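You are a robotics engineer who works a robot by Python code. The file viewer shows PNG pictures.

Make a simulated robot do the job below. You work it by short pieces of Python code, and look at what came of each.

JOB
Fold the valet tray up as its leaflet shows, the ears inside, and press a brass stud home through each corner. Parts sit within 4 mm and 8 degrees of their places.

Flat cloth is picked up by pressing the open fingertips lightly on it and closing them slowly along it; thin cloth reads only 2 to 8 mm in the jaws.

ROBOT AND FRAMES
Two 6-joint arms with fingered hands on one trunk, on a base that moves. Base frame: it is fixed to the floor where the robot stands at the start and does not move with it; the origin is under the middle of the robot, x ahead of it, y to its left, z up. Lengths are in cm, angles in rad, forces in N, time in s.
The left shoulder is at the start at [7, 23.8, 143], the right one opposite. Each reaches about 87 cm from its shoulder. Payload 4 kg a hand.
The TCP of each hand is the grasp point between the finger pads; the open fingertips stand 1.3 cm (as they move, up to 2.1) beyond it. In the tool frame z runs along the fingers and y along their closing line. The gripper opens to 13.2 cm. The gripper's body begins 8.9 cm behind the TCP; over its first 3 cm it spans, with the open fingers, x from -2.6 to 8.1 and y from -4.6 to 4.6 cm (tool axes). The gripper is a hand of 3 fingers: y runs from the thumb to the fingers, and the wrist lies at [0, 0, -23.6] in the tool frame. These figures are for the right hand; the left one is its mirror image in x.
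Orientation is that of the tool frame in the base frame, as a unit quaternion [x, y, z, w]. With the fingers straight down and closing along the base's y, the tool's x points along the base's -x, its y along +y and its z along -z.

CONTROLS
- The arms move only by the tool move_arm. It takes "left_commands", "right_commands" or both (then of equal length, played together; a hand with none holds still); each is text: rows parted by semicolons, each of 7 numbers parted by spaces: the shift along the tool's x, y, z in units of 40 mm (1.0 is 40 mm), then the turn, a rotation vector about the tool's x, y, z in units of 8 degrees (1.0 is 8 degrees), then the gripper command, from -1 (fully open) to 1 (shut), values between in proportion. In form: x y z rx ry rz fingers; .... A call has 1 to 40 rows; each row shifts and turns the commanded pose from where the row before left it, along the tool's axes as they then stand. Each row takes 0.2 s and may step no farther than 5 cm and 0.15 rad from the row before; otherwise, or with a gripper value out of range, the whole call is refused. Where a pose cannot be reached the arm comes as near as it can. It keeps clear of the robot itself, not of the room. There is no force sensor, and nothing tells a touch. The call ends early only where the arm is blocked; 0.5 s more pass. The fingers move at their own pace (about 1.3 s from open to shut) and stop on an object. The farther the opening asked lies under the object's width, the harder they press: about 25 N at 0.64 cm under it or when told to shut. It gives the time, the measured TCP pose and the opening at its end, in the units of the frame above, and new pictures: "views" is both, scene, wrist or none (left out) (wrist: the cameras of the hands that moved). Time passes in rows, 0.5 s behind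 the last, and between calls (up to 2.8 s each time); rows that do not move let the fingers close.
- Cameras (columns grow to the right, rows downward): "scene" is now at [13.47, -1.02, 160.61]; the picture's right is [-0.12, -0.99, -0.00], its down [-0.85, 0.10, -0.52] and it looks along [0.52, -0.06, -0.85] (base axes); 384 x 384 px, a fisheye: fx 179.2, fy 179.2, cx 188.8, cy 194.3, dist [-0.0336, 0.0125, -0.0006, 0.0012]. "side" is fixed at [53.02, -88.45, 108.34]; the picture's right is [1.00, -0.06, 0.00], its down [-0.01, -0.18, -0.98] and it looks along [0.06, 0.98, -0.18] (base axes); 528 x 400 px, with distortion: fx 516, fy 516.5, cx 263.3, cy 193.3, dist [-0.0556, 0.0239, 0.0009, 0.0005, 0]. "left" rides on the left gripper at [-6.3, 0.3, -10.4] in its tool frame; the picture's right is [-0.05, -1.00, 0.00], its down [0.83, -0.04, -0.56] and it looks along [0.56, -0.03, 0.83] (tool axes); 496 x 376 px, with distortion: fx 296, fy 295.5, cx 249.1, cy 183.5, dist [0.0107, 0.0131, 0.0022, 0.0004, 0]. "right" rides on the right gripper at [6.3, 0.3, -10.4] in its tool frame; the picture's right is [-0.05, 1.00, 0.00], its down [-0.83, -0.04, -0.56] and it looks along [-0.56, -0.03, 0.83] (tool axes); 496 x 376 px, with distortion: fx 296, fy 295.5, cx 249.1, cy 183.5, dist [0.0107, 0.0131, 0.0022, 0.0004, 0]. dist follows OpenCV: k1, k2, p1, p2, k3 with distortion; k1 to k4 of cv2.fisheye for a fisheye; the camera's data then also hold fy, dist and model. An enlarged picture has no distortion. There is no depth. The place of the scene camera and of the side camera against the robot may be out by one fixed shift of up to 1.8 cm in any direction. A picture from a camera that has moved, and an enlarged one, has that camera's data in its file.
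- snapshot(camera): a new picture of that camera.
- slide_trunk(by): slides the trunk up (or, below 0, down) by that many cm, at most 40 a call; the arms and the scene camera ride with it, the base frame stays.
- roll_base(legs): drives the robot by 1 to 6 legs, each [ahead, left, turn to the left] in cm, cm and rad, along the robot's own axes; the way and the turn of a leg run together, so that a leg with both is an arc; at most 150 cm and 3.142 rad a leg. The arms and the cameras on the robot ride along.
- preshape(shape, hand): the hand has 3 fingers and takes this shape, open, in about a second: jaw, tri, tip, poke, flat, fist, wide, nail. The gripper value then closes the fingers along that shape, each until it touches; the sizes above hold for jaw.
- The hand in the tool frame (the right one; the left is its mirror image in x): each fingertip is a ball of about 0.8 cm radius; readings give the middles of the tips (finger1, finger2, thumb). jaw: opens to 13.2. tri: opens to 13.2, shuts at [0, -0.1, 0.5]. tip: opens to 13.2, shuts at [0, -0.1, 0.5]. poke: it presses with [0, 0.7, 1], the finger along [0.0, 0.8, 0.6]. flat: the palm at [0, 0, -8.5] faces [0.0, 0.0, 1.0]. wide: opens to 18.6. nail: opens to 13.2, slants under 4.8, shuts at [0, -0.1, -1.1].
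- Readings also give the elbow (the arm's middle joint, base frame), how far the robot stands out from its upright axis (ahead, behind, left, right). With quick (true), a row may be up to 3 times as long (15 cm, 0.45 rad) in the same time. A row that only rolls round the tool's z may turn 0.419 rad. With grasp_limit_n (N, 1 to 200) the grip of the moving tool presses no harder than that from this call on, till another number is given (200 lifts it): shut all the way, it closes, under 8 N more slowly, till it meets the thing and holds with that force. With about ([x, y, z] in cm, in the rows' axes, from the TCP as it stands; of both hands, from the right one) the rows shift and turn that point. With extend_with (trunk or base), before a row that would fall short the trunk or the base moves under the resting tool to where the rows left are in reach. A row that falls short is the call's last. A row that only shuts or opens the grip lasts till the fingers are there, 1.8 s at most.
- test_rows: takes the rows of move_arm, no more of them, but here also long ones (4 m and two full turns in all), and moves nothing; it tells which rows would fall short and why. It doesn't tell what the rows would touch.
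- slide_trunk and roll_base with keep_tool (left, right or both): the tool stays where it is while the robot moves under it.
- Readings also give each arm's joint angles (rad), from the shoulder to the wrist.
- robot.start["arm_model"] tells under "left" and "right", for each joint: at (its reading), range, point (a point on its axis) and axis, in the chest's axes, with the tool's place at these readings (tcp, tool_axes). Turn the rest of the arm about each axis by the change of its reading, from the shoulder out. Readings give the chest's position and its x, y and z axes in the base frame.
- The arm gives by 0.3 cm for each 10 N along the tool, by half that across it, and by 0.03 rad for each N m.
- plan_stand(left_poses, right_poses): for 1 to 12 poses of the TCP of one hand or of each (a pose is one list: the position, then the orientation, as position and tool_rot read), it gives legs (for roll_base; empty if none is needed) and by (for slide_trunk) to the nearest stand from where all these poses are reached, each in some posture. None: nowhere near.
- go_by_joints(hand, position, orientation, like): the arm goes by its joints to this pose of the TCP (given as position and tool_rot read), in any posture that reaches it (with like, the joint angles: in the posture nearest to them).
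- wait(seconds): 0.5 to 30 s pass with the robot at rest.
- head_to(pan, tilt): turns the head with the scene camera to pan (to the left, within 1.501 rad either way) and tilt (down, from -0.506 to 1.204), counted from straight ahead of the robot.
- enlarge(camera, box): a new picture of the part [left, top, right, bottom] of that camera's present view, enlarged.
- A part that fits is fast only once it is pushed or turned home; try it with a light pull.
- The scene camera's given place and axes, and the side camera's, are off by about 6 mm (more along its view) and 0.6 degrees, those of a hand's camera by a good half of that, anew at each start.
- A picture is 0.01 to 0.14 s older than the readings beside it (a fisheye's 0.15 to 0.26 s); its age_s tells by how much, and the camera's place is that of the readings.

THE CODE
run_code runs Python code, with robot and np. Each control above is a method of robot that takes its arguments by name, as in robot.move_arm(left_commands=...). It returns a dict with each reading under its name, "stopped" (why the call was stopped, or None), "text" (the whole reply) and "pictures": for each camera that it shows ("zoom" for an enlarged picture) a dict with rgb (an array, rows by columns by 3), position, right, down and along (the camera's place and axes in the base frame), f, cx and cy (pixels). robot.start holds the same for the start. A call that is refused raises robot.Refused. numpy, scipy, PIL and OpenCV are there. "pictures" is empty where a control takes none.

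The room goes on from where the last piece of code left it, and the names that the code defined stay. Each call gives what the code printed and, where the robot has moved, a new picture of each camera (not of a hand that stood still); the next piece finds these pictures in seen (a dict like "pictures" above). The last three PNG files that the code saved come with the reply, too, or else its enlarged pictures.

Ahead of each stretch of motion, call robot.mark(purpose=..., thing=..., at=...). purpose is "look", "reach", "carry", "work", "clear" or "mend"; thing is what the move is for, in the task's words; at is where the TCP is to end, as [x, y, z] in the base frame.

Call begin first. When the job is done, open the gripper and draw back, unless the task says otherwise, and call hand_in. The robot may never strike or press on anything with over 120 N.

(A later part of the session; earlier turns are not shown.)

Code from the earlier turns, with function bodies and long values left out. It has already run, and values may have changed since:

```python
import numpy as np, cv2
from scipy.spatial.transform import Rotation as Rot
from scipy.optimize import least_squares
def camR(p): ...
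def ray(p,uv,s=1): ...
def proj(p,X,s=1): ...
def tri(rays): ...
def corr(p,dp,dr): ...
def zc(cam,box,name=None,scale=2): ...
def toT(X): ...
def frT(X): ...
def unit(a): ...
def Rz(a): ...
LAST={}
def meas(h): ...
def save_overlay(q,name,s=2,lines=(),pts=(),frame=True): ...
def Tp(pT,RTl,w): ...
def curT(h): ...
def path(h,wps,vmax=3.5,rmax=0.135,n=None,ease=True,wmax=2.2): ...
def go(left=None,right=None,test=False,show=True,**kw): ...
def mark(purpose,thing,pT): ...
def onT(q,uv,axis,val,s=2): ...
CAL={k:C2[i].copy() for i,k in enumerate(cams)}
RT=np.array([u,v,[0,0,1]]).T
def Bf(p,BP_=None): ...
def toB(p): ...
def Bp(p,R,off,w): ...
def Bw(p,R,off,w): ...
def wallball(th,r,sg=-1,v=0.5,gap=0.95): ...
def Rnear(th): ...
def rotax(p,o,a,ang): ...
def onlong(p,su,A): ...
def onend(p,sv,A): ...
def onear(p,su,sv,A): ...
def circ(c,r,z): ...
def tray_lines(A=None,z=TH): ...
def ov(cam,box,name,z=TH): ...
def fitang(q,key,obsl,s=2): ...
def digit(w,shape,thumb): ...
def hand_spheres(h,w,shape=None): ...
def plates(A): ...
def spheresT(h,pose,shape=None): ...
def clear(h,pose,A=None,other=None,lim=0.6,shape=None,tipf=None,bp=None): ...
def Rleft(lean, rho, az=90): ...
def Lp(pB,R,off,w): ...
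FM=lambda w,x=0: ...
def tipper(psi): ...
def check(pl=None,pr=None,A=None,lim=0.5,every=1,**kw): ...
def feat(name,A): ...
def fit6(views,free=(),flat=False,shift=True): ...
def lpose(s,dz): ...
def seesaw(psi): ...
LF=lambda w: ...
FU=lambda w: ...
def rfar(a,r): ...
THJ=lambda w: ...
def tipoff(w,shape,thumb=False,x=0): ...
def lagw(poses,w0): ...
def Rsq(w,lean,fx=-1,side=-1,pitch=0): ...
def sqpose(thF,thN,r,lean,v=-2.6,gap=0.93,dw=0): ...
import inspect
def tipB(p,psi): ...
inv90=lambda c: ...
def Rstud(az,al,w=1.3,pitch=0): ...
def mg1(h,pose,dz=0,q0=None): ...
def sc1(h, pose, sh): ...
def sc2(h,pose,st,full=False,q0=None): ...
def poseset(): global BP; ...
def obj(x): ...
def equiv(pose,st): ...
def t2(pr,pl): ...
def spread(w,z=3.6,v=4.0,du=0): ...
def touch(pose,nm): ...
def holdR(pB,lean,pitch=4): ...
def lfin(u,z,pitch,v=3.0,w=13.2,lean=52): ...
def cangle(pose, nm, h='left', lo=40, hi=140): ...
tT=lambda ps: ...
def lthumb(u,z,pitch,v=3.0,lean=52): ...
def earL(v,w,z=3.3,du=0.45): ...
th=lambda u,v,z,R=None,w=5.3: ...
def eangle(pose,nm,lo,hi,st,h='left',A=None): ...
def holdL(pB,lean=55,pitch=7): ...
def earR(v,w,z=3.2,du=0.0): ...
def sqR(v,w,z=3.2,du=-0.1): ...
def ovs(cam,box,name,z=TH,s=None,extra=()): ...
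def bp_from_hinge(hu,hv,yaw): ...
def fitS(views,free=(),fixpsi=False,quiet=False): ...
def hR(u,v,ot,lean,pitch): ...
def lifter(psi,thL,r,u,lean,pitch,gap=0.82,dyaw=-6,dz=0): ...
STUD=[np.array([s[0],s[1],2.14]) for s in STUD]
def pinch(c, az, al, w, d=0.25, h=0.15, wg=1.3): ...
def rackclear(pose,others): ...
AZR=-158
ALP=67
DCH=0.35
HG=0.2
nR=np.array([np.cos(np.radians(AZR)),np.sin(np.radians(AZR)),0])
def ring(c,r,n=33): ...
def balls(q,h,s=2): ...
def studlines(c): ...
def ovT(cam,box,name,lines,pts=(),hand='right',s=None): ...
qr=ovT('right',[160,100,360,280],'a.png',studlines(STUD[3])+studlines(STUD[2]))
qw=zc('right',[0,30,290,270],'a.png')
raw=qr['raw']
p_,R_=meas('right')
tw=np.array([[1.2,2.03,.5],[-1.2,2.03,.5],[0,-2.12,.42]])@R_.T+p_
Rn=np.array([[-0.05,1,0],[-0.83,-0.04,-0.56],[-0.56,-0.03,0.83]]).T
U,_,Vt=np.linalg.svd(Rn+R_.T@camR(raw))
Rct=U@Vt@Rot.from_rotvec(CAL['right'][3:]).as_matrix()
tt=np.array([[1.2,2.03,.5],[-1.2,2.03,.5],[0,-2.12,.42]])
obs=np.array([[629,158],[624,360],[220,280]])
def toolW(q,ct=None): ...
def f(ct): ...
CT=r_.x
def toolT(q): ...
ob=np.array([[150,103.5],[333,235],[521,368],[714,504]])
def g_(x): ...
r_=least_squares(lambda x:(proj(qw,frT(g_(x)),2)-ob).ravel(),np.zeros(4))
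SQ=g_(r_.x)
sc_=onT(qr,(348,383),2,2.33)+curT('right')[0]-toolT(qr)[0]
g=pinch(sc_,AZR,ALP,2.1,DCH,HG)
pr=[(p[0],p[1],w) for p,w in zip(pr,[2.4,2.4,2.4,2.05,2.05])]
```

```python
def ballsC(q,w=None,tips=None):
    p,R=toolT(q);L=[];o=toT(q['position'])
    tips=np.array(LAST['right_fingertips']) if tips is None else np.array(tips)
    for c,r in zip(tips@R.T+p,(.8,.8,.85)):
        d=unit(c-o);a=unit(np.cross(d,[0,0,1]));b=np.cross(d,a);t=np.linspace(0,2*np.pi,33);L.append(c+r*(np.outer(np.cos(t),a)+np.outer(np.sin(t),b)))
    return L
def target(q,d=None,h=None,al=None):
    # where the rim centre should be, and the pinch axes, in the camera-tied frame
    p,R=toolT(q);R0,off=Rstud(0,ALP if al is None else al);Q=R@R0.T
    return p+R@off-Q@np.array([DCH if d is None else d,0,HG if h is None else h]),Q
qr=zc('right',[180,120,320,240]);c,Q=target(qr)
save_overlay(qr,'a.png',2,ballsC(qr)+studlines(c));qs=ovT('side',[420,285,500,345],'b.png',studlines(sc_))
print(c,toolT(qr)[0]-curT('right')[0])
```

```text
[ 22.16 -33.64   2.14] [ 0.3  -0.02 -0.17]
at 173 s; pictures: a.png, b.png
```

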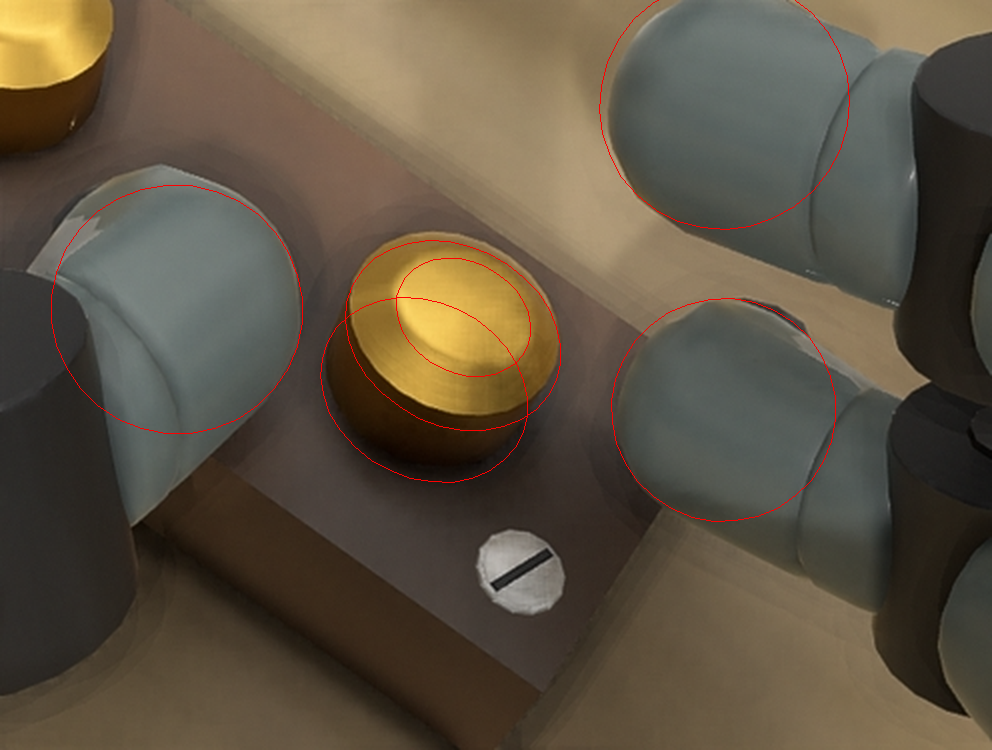

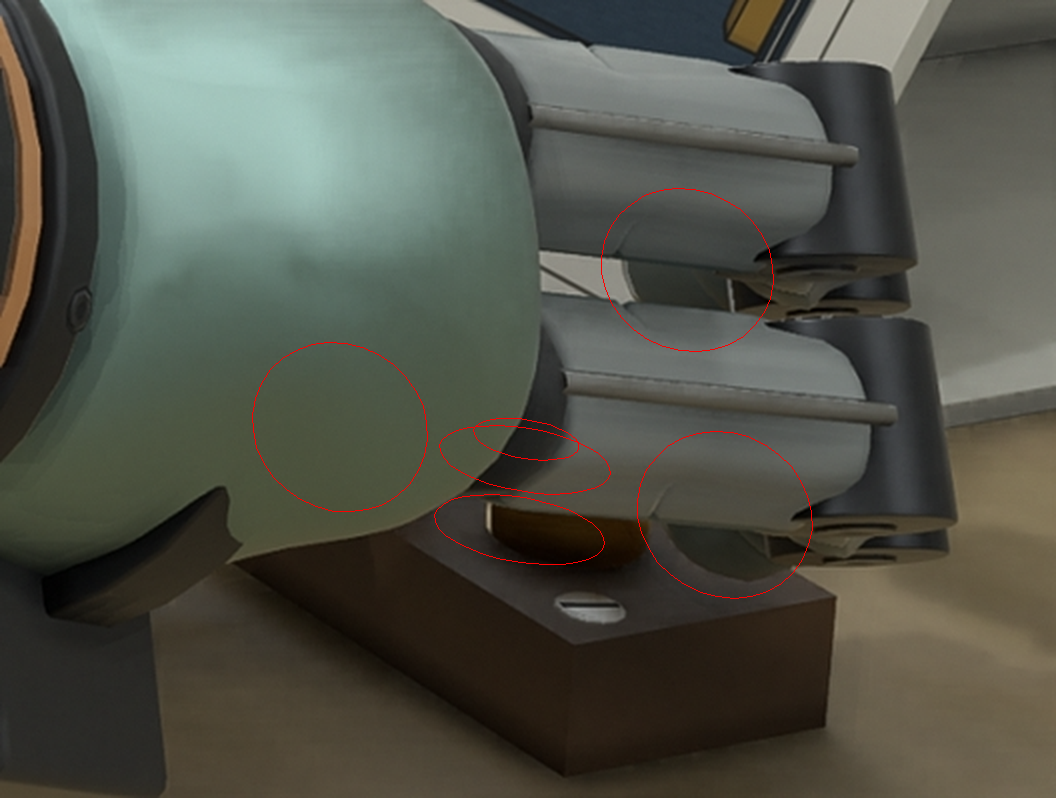

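```python
qw=zc('right',[0,0,290,220],'a.png')
```

```text
at 173 s; pictures: a.png
```

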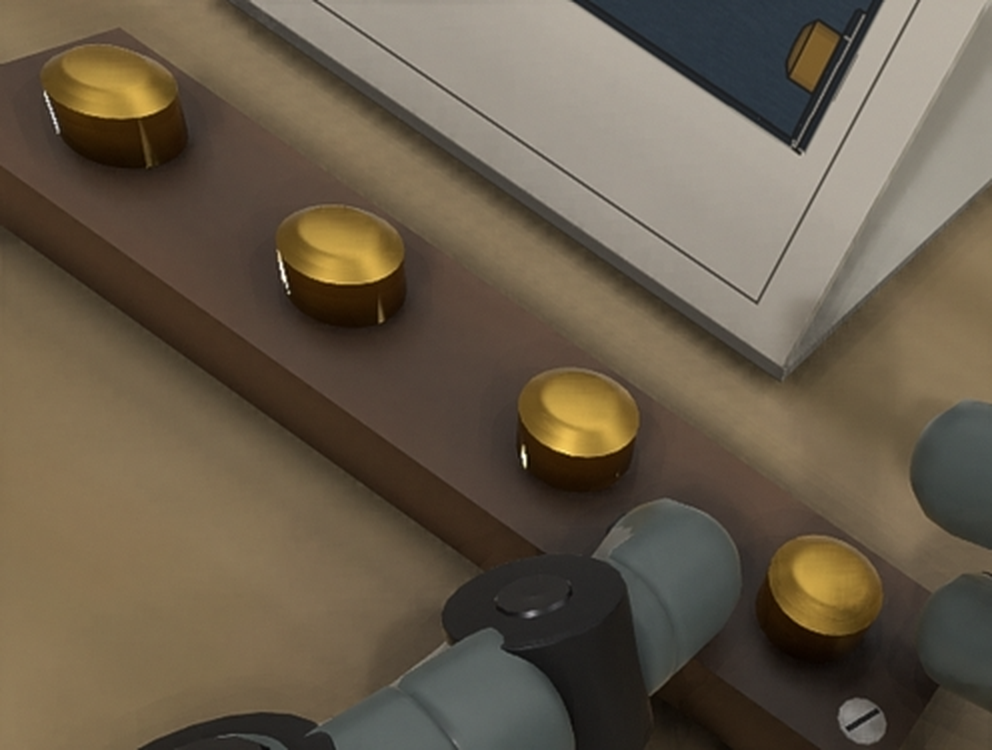

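```python
ob=np.array([[109.5,81],[340,245],[578,412.5],[824,585.5]])
r_=least_squares(lambda x:(proj(qw,frT(g_(x)),2)-ob).ravel(),np.zeros(4));SQ=g_(r_.x);print(r_.x,np.round(r_.fun,1),SQ[3])
c0,Q=target(qw,0,0);print('stud rel. to ball line (back, along L, up):',Q.T@(SQ[3]-c0))
s1=onT(qr,(453,323.5),2,SQ[3][2]);c0,Q=target(qr,0,0);print(Q.T@(s1-c0))
print('radius',np.linalg.norm(onT(qr,(558,352),2,SQ[3][2])-s1),np.linalg.norm(onT(qr,(349,297),2,SQ[3][2])-s1),np.linalg.norm(onT(qr,(475,414),2,SQ[3][2])-s1),np.linalg.norm(onT(qr,(432,233),2,SQ[3][2])-s1))
```

```text
[-0.09  0.26  0.13 -0.  ] [ 0.1  0.9 -0.1 -1.6 -0.1  0.9  0.1 -0.1] [ 22.11 -33.59   2.27]
stud rel. to ball line (back, along L, up): [-0.33 -0.07 -0.07]
[-0.33 -0.05 -0.07]
radius 0.79578155379807 0.7675553153789567 0.7471251788992095 0.7888973298182315
at 173 s; pictures: none, as the robot has not moved
```

```python
pR,RR,wR=curT('right');Lr=np.array([-nR[1],nR[0],0]);p1=pR+[0,0,0.07]-0.04*Lr
mark('reach','brass stud',p1);go(right=[Tp(p1,RR,2.05),Tp(p1,RR,0),Tp(p1,RR,0)],grasp_limit_n=7)
qr=zc('right',[180,120,320,240]);c,Q=target(qr);save_overlay(qr,'a.png',2,ballsC(qr)+studlines(c))
```

```text
right T [ 21.39 -33.9    3.33] err [ 0.14 -0.28  0.06] rot err deg [-0.11 -0.2  -0.12] w 0.1 tips [[1.2, 0.51, 0.43], [-1.21, 0.99, 0.49], [0.1, -0.66, 0.28]] q [0.396, 0.387, 0.0, 0.827, 1.667, -0.541, -0.311]
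t 174.4 chest [2.51, -17.63, 128.67] base [2.49, -17.82, 0.388]
at 174 s; pictures: scene, right, side, a.png
```

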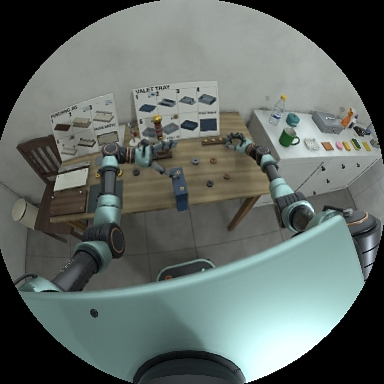

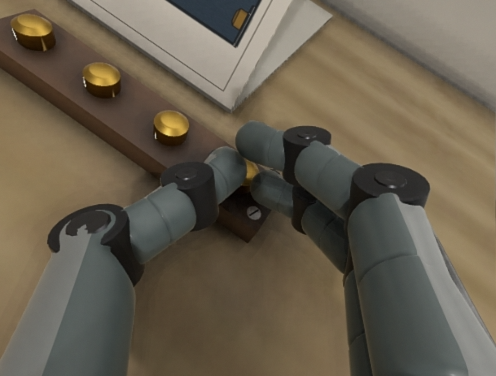

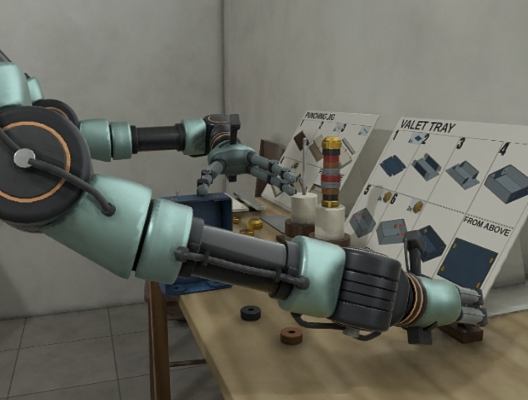

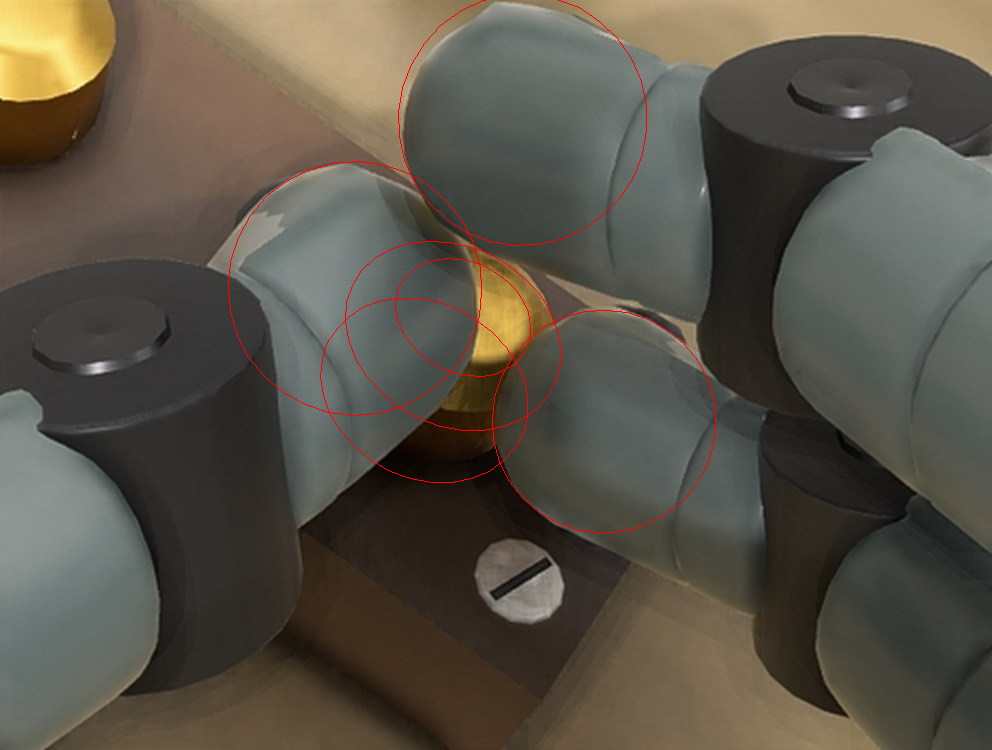

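```python
qs=zc('side',[440,305,490,343],'a.png');qc=zc('scene',[222,128,250,152],'b.png',3);ql=zc('left',[60,70,125,120],'c.png')
qr=zc('right',[180,120,320,240]);print(toolT(qr)[0]-curT('right')[0])
```

```text
[ 0.34  0.05 -0.04]
at 174 s; pictures: a.png, b.png, c.png
```

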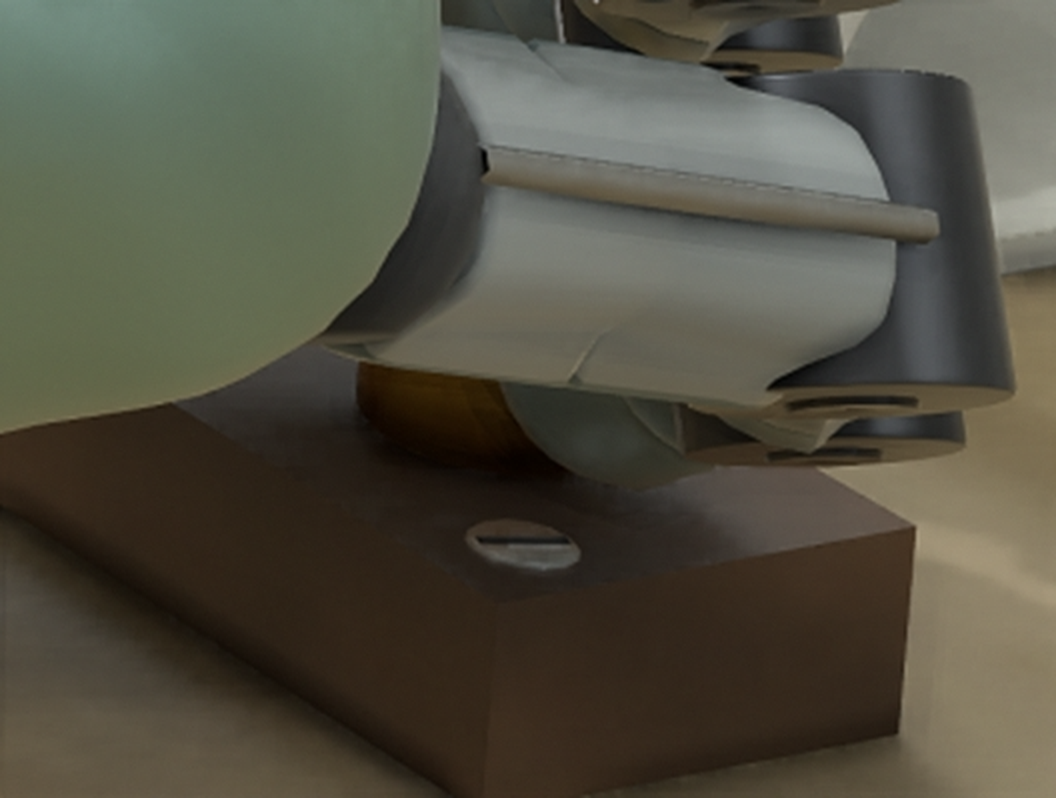

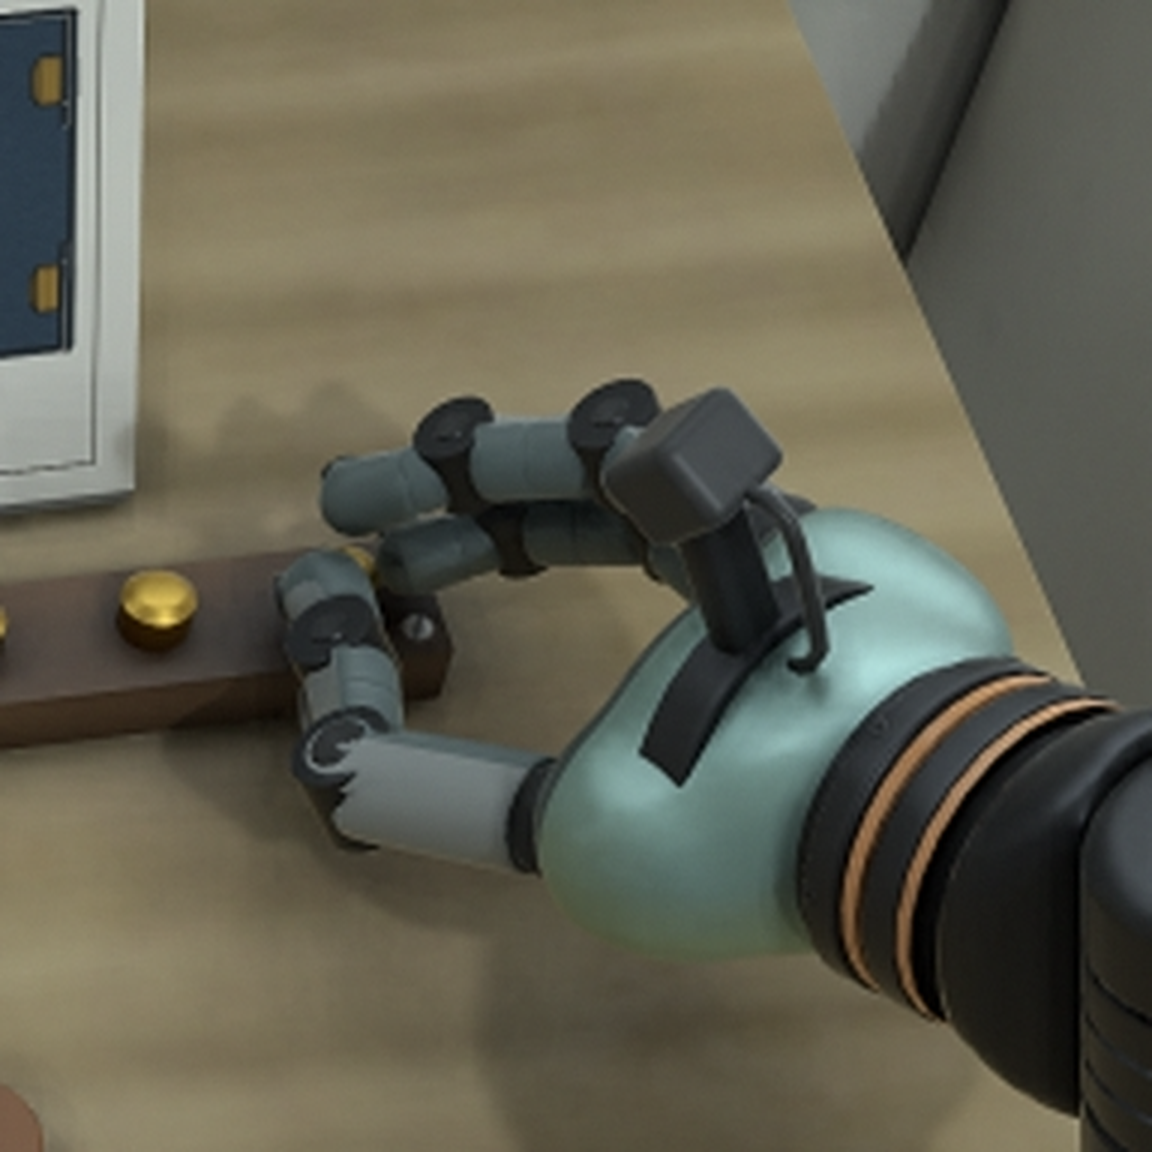

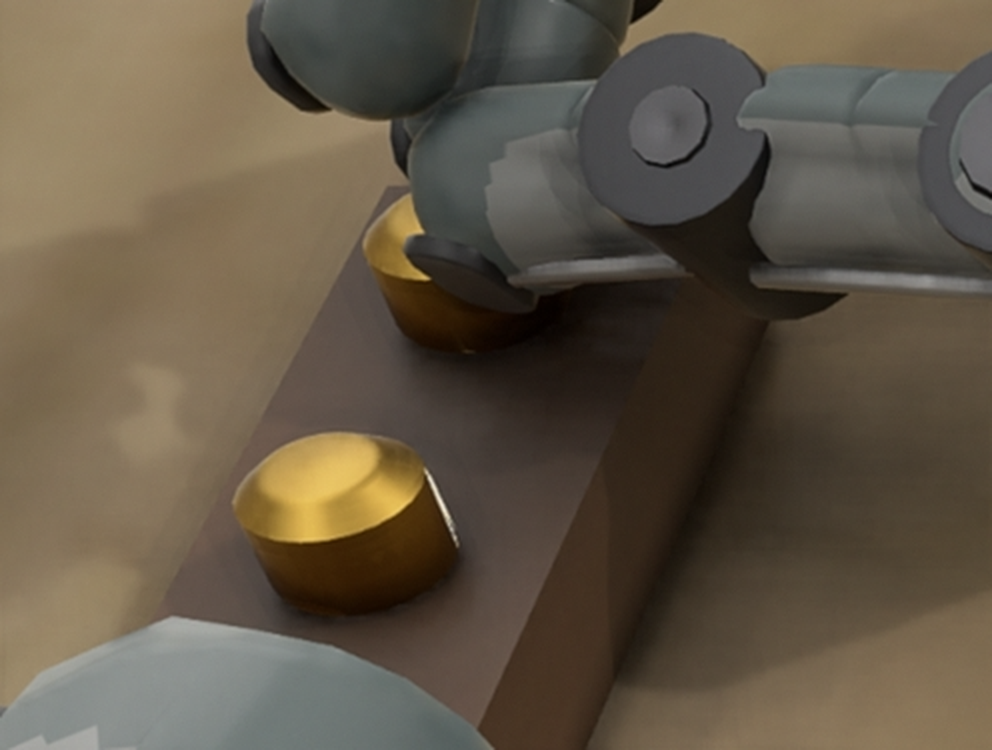

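```python
Xs,e1=tri([ray(qr,(452,329),2),ray(ql,(457,235),2)]);Xt,e2=tri([ray(qr,(355,288),2),ray(ql,(510,182),2)]);Xu,e3=tri([ray(qr,(524,121),2),ray(ql,(365,18),2)])
c0,Q=target(qr,0,0);print(np.round(e1+e2+e3,2));print('stud',toT(Xs),'thumb-stud (back,L,up)',Q.T@(toT(Xt)-toT(Xs)),'upper-stud',Q.T@(toT(Xu)-toT(Xs)))
p,R=toolT(qr);tp=np.array(LAST['right_fingertips'])@R.T+p;print('model tips',tp,'tri',toT(Xu),toT(Xt))
Xs2,e=tri([ray(qr,(452,329),2),ray(qs,(455,352),2)]);Xf,e4=tri([ray(qr,(604,421),2),ray(qs,(630,352),2)]);print('side: stud',toT(Xs2),'finger',toT(Xf),Q.T@(toT(Xf)-toT(Xs2)),np.round(e+e4,2))
o=np.array(qs['position']);print('side px/cm',2*qs['f']/np.linalg.norm(Xf-o),'left px/cm',2*ql['f']/((Xs-ql['position'])@ql['along']))
```

```text
[0.02 0.02 0.06 0.06 0.05 0.05]
stud [ 22.37 -33.47   2.08] thumb-stud (back,L,up) [ 0.63 -0.89  0.92] upper-stud [ 0.02 -0.23  2.3 ]
model tips [[ 22.43 -33.24   4.27]
 [ 22.25 -34.77   2.35]
 [ 21.53 -32.88   2.98]] tri [ 22.26 -33.27   4.38] [ 21.45 -32.88   2.99]
side: stud [ 22.46 -33.42   1.86] finger [ 22.34 -34.81   2.39] [0.63 1.24 0.53] [0.08 0.08 0.1  0.1 ]
side px/cm 143.88912189307914 left px/cm 108.48047231007547
at 174 s; pictures: none, as the robot has not moved
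```

```python
HG=0.1;DCH=0.3
sc_=onT(qr,(452,329),2,2.0)+curT('right')[0]-toolT(qr)[0];print(sc_)
g=pinch(sc_,AZR,ALP,2.2,DCH,HG);pR,RR,wR=curT('right');print(g[0]-pR)
pr=[Tp(pR+[0,0,0.2],RR,0),Tp(pR+[0,0,0.25],RR,2.2),Tp(pR+[0,0,0.2],RR,2.2),Tp((pR+g[0])/2+[0,0,0.1],RR,2.2),Tp(g[0],RR,2.2)]
mark('mend','brass stud',g[0]);go(right=pr,grasp_limit_n=7)
```

```text
[ 22.11 -33.52   2.04]
[ 0.32  0.09 -0.42]
right T [ 21.69 -33.54   3.01] err [ 0.13 -0.02  0.16] rot err deg [ 0.11 -0.4   0.03] w 2.21 tips [[1.23, 1.86, 0.51], [-1.25, 1.93, 0.47], [-0.01, -1.89, 0.41]] q [0.419, 0.38, 0.0, 0.785, 1.695, -0.545, -0.353]
t 176.5 chest [2.16, -17.69, 128.81] base [2.49, -17.82, 0.388]
at 177 s; pictures: scene, right, side
```

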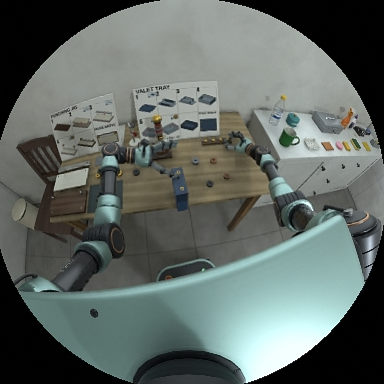

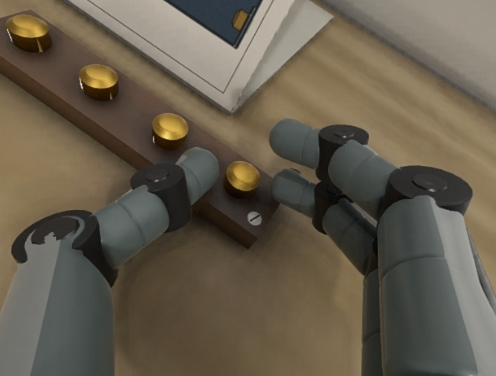

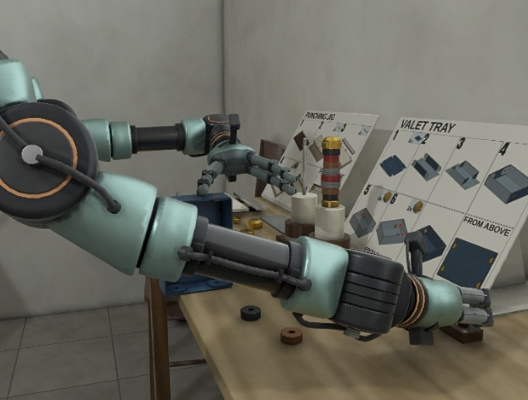

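```python
qr=zc('right',[180,120,320,240]);c,Q=target(qr);save_overlay(qr,'a.png',2,ballsC(qr)+studlines(c))
qs=zc('side',[440,305,490,343],'b.png');ql=zc('left',[60,70,125,120],'c.png');print(c,toolT(qr)[0]-curT('right')[0])
```

```text
[ 22.4  -33.37   2.32] [0.28 0.15 0.27]
at 177 s; pictures: a.png, b.png, c.png
```

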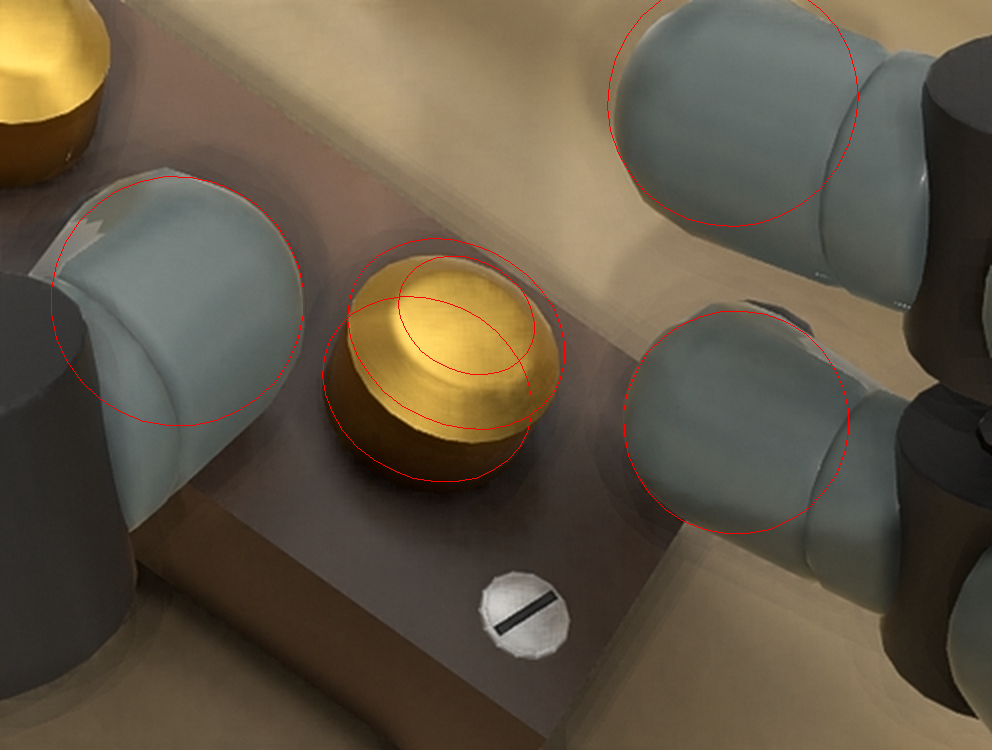

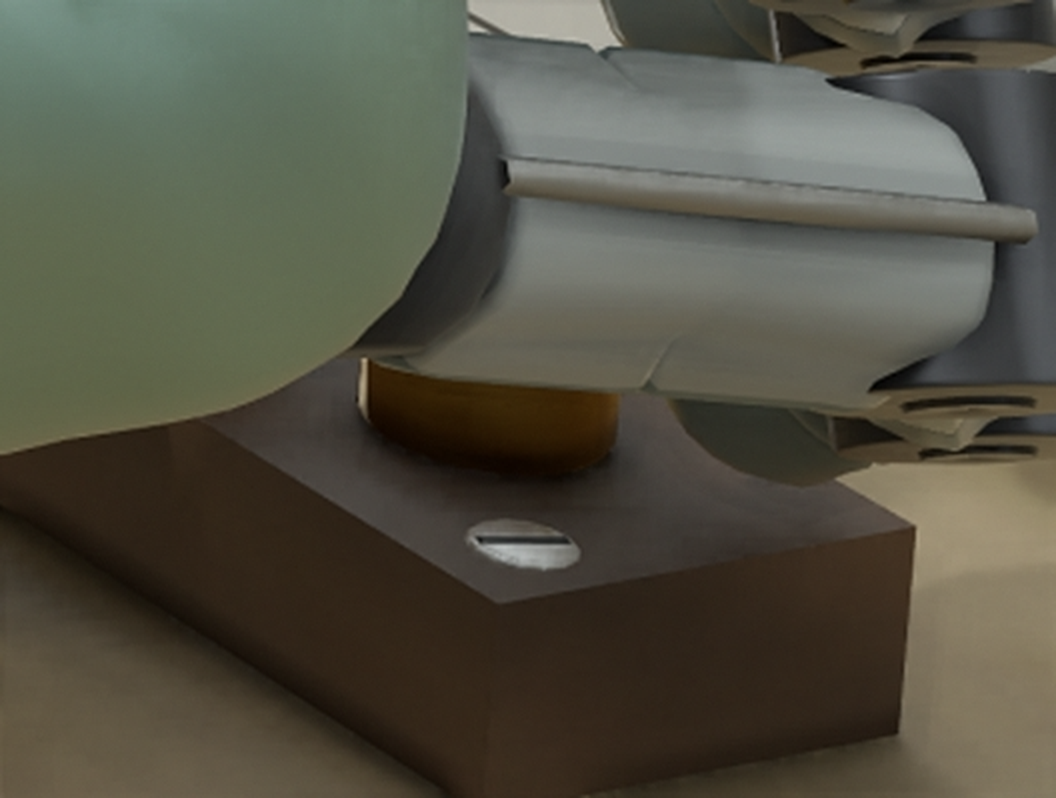

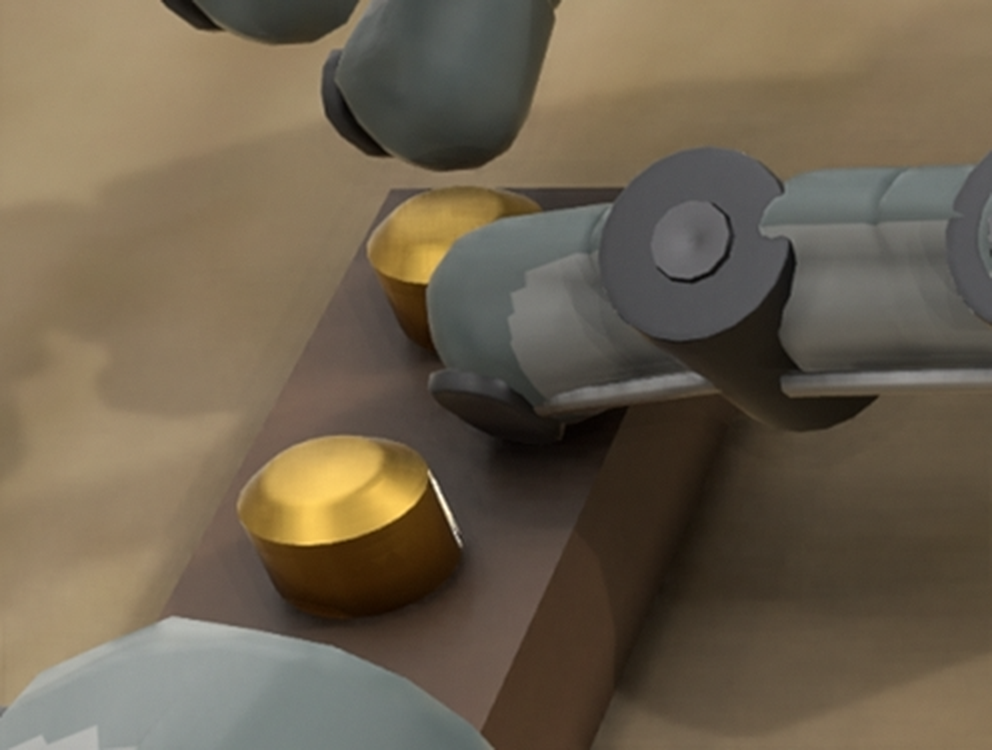

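```python
Xs,e1=tri([ray(qr,(453,349),2),ray(ql,(462,236),2)]);Xt,e2=tri([ray(qr,(177,298),2),ray(ql,(524,312),2)]);Xf,e3=tri([ray(qr,(735,420),2),ray(ql,(440,80),2)])
c0,Q=target(qr,0,0);print(np.round(e1+e2+e3,2));print('stud',toT(Xs),'thumb-stud (back,L,up)',Q.T@(toT(Xt)-toT(Xs)),'finger-stud',Q.T@(toT(Xf)-toT(Xs)))
p,R=toolT(qr);tp=np.array(LAST['right_fingertips'])@R.T+p;print('model tips - stud',(tp-toT(Xs))@Q)
z=toT(Xs)[2];s1=onT(qr,(453,349),2,z);print('radius',[round(float(np.linalg.norm(onT(qr,u,2,z)-s1)),3) for u in[(559,375),(348,322),(478,442),(428,256)]])
print('underside front',onT(qr,(440,488),2,z-0.76)-s1, 'rack corner',onT(qr,(640,360),2,z-0.76)-s1)
X3,e=tri([ray(qr,(3,52),2),ray(ql,(334,491),2)]);print('stud3',toT(X3),np.linalg.norm(X3-Xs),e)
```

```text
[0.07 0.07 0.04 0.04 0.08 0.08]
stud [ 22.26 -33.4    2.17] thumb-stud (back,L,up) [ 0.39 -1.96  0.26] finger-stud [0.22 2.01 0.44]
model tips - stud [[-0.82  1.08  2.45]
 [ 0.11  2.07  0.37]
 [ 0.28 -1.93  0.13]]
radius [0.808, 0.782, 0.771, 0.815]
underside front [-0.55 -0.47 -0.76] rack corner [ 1.53 -1.18 -0.76]
stud3 [ 22.29 -29.48   2.17] 3.926690608650401 [np.float64(0.028224018189570654), np.float64(0.028224018189586066)]
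at 177 s; pictures: none, as the robot has not moved
```

```python
pR,RR,wR=curT('right')
mark('reach','brass stud',pR);go(right=[Tp(pR,RR,0)],grasp_limit_n=7)
```

```text
right T [ 21.72 -33.56   3.02] err [ 0.16 -0.04  0.17] rot err deg [-0.01 -0.33 -0.02] w 0.82 tips [[1.29, 0.72, 0.49], [-1.18, 1.4, 0.52], [-0.05, -1.45, 0.34]] q [0.421, 0.38, 0.0, 0.782, 1.698, -0.543, -0.358]
t 177.6 chest [2.43, -17.71, 128.67] base [2.49, -17.82, 0.388]
at 178 s; pictures: scene, right, side
```

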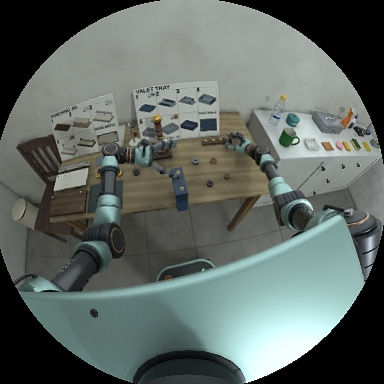

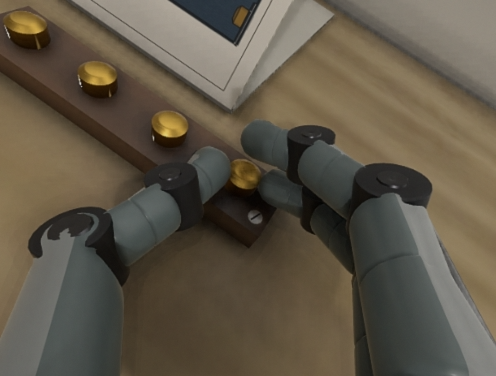

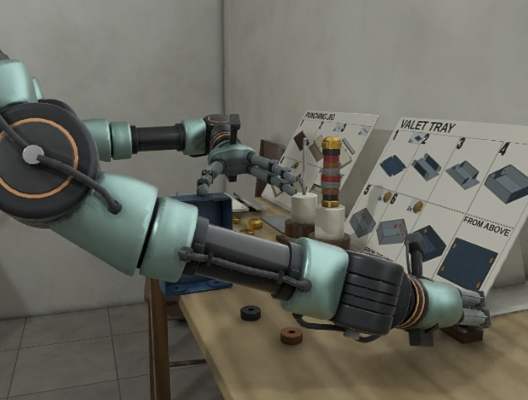

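```python
qr=zc('right',[180,120,320,240]);c,Q=target(qr);save_overlay(qr,'a.png',2,ballsC(qr)+studlines(c))
qs=zc('side',[440,305,490,343],'b.png');ql=zc('left',[60,70,125,120],'c.png');print(c,toolT(qr)[0]-curT('right')[0])
```

```text
[ 22.48 -33.41   2.1 ] [0.37 0.11 0.05]
at 178 s; pictures: a.png, b.png, c.png
```

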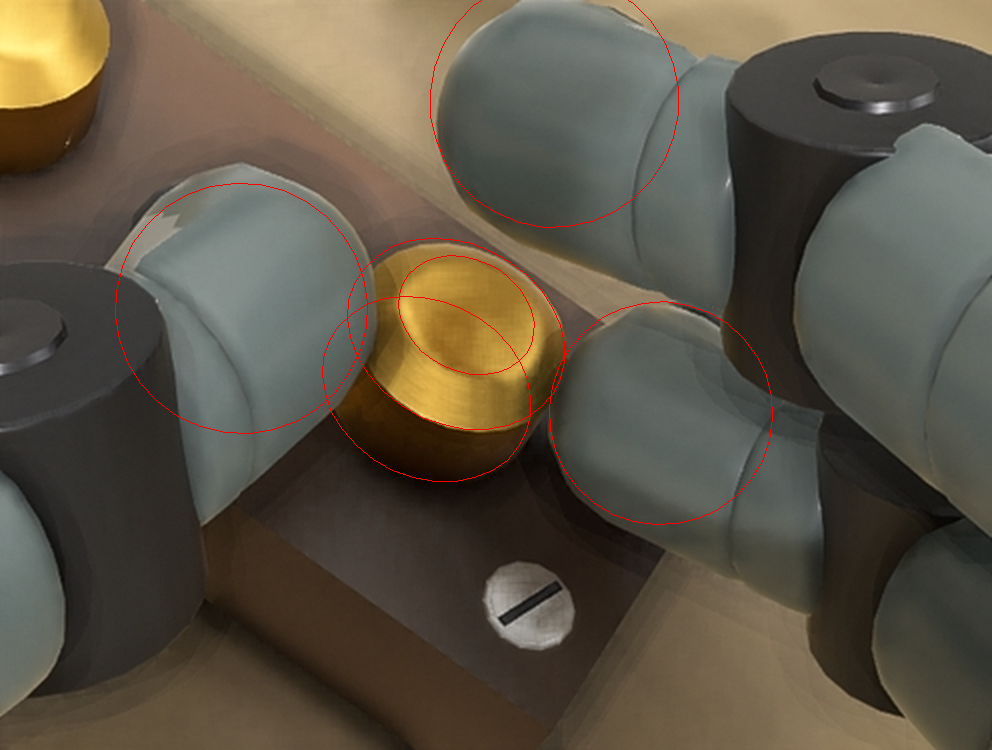

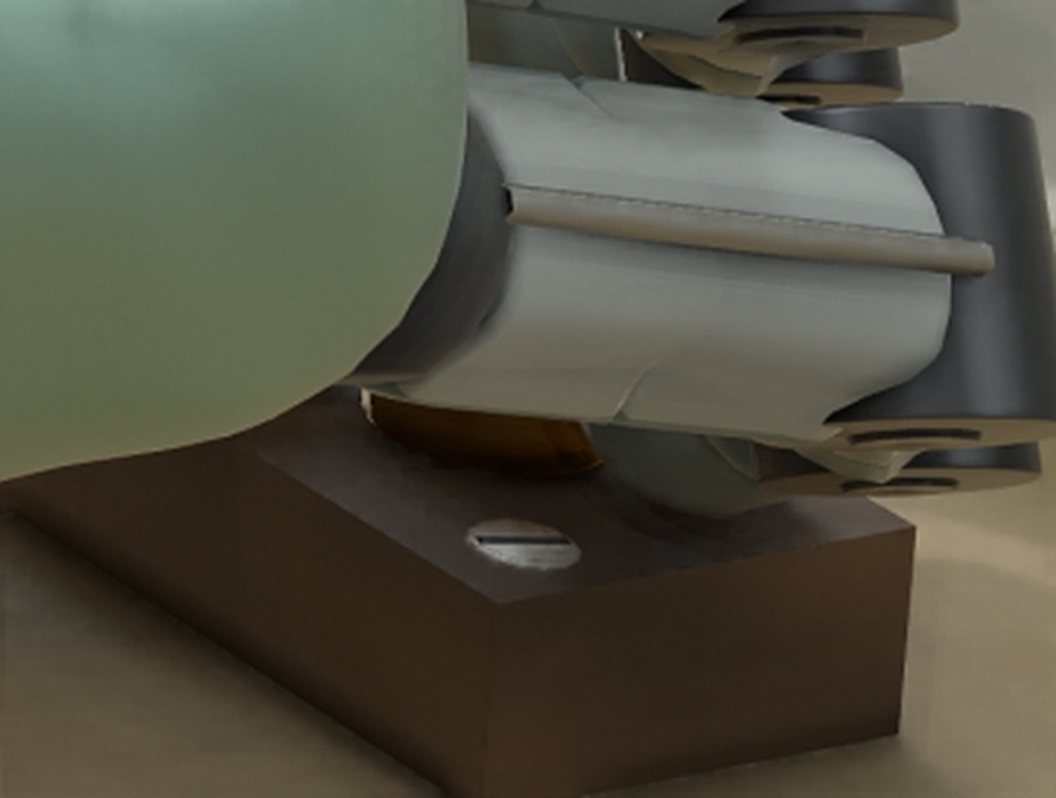

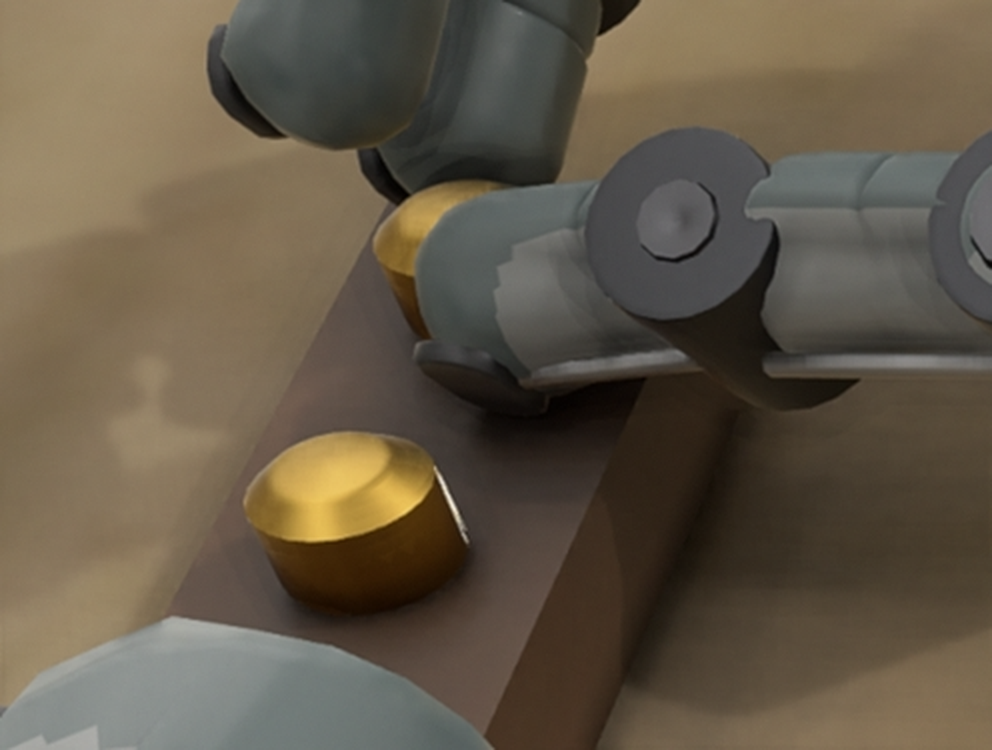

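```python
pR,RR,wR=curT('right');pr=[Tp(pR+[0,0,z],RR,0) for z in(0.4,1.1,1.9,2.6)]
mark('carry','brass stud',toT(pr[-1][0]));go(right=pr)
```

```text
right T [ 21.56 -33.57   5.5 ] err [ 0.   -0.04  0.05] rot err deg [-0.1  -0.08  0.03] w 0.5 tips [[1.15, 0.44, 0.39], [-1.27, 1.27, 0.61], [-0.03, -1.33, 0.39]] q [0.368, 0.407, 0.0, 0.935, 1.548, -0.539, -0.148]
t 178.9 chest [2.46, -17.73, 128.67] base [2.49, -17.82, 0.388]
at 179 s; pictures: scene, right, side
```

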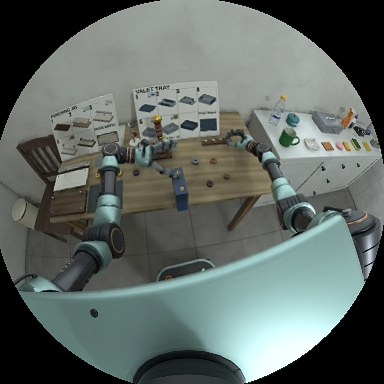

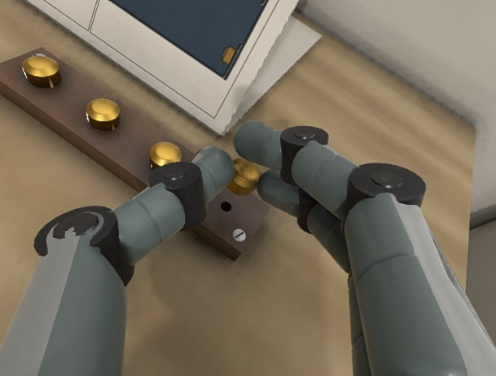

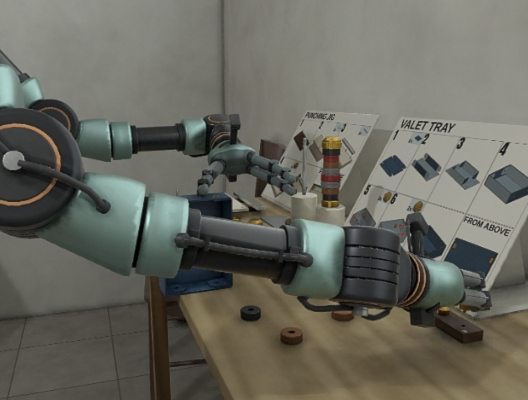

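```python
qr=zc('right',[200,135,290,210]);c,Q=target(qr);save_overlay(qr,'a.png',2,studlines(c))
qs=zc('side',[440,290,490,328],'b.png');ql=zc('left',[50,55,115,105],'c.png');print(c,toolT(qr)[0]-curT('right')[0])
```

```text
[ 22.17 -33.55   4.52] [ 0.06 -0.03 -0.12]
at 179 s; pictures: a.png, b.png, c.png
```

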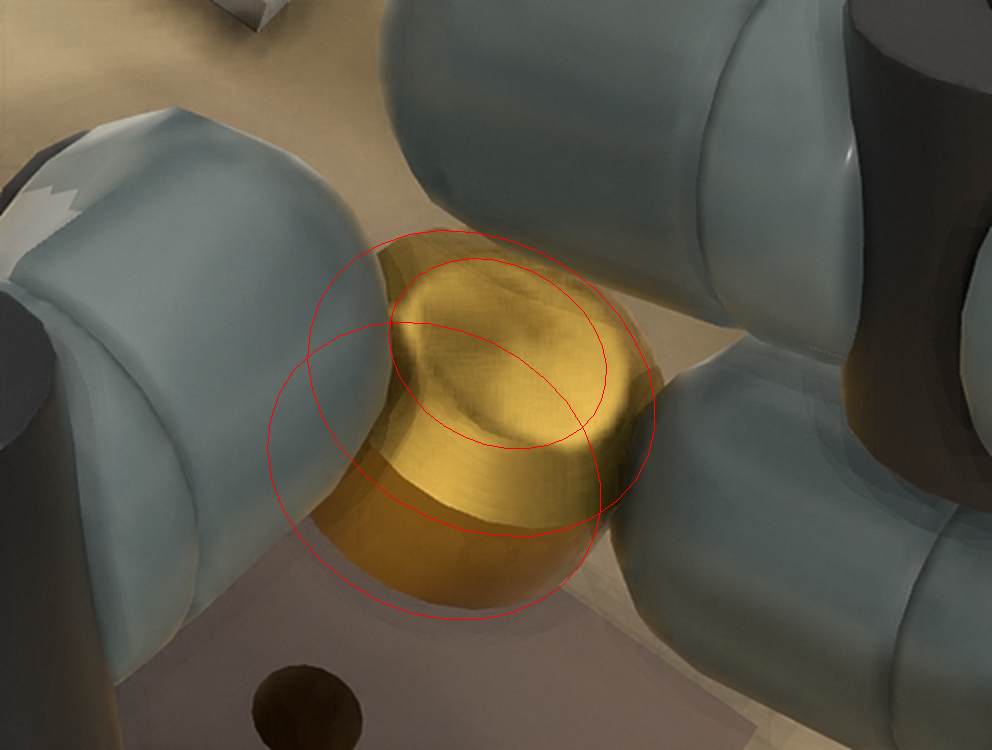

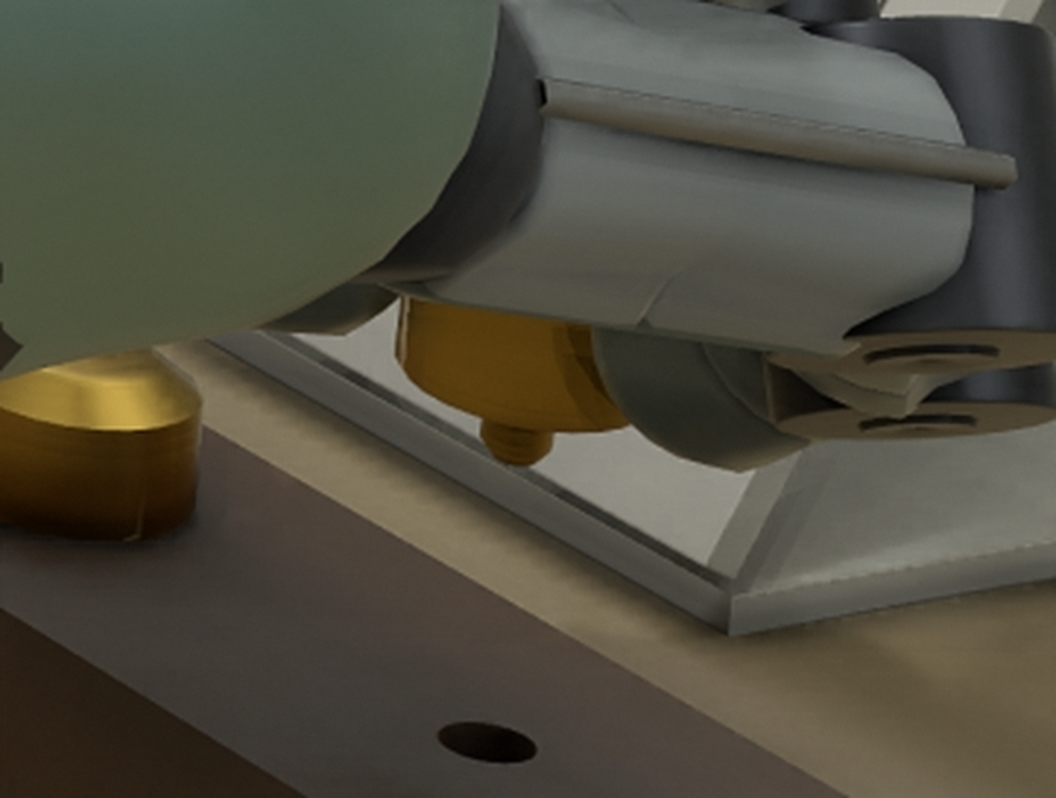

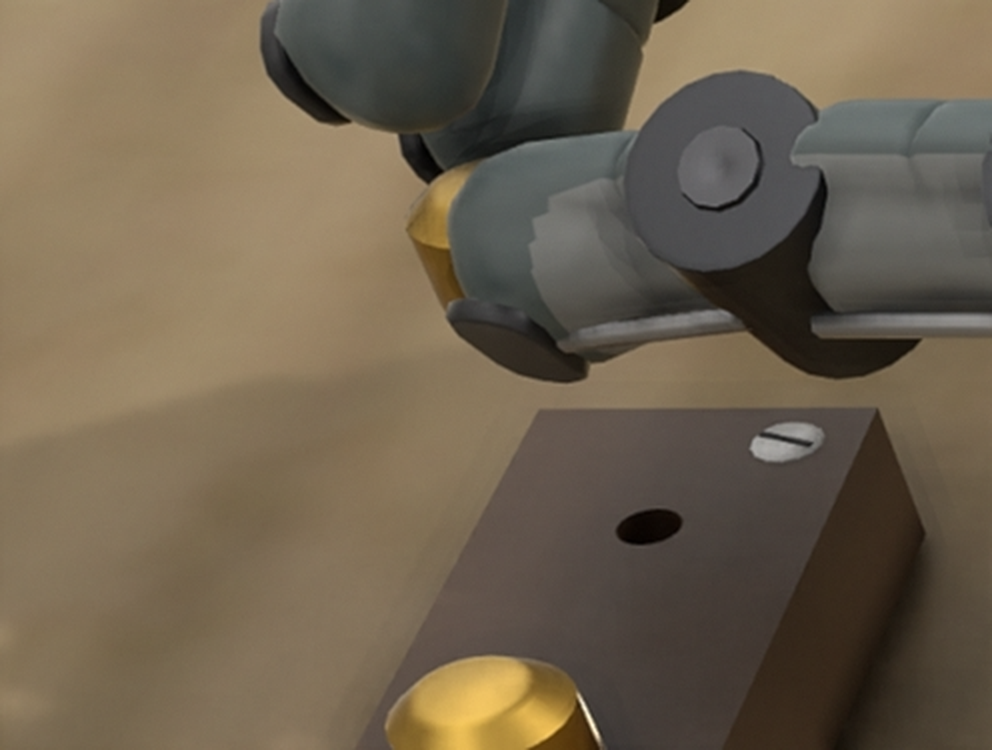

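```python
import inspect
names=['zc','ov','ovs','ovT','save_overlay','studlines','ring','balls','ballsC','toolT','target','proj','ray','tri','onT','fit6','fitS','feat','Bf','toB','tipB','inv90','bp_from_hinge','Rstud','pinch','rackclear','path','go','lagw','mark','curT','meas','tipsW','upd','margins','mg1','ikT','sc2','clear','check','Rsq','Bp','Bw','Tp','tT']
qr=zc('right',[190,130,290,230],'a.png',2)
c,Q=target(qr);print(c,toolT(qr)[0],curT('right')[0],qr['rgb'].shape)
save_overlay(qr,'b.png',2,studlines(c))
qs=zc('side',[435,268,495,328],'c.png',2)
print(toT(qs['position']),toT(qr['position']))
```

```text
[ 22.17 -33.55   4.52] [ 21.62 -33.56   5.33] [ 21.56 -33.53   5.45] (375, 496, 3)
[-24.85 -83.13  31.07] [ 14.15 -34.54  14.95]
at 179 s; pictures: a.png, b.png, c.png
```

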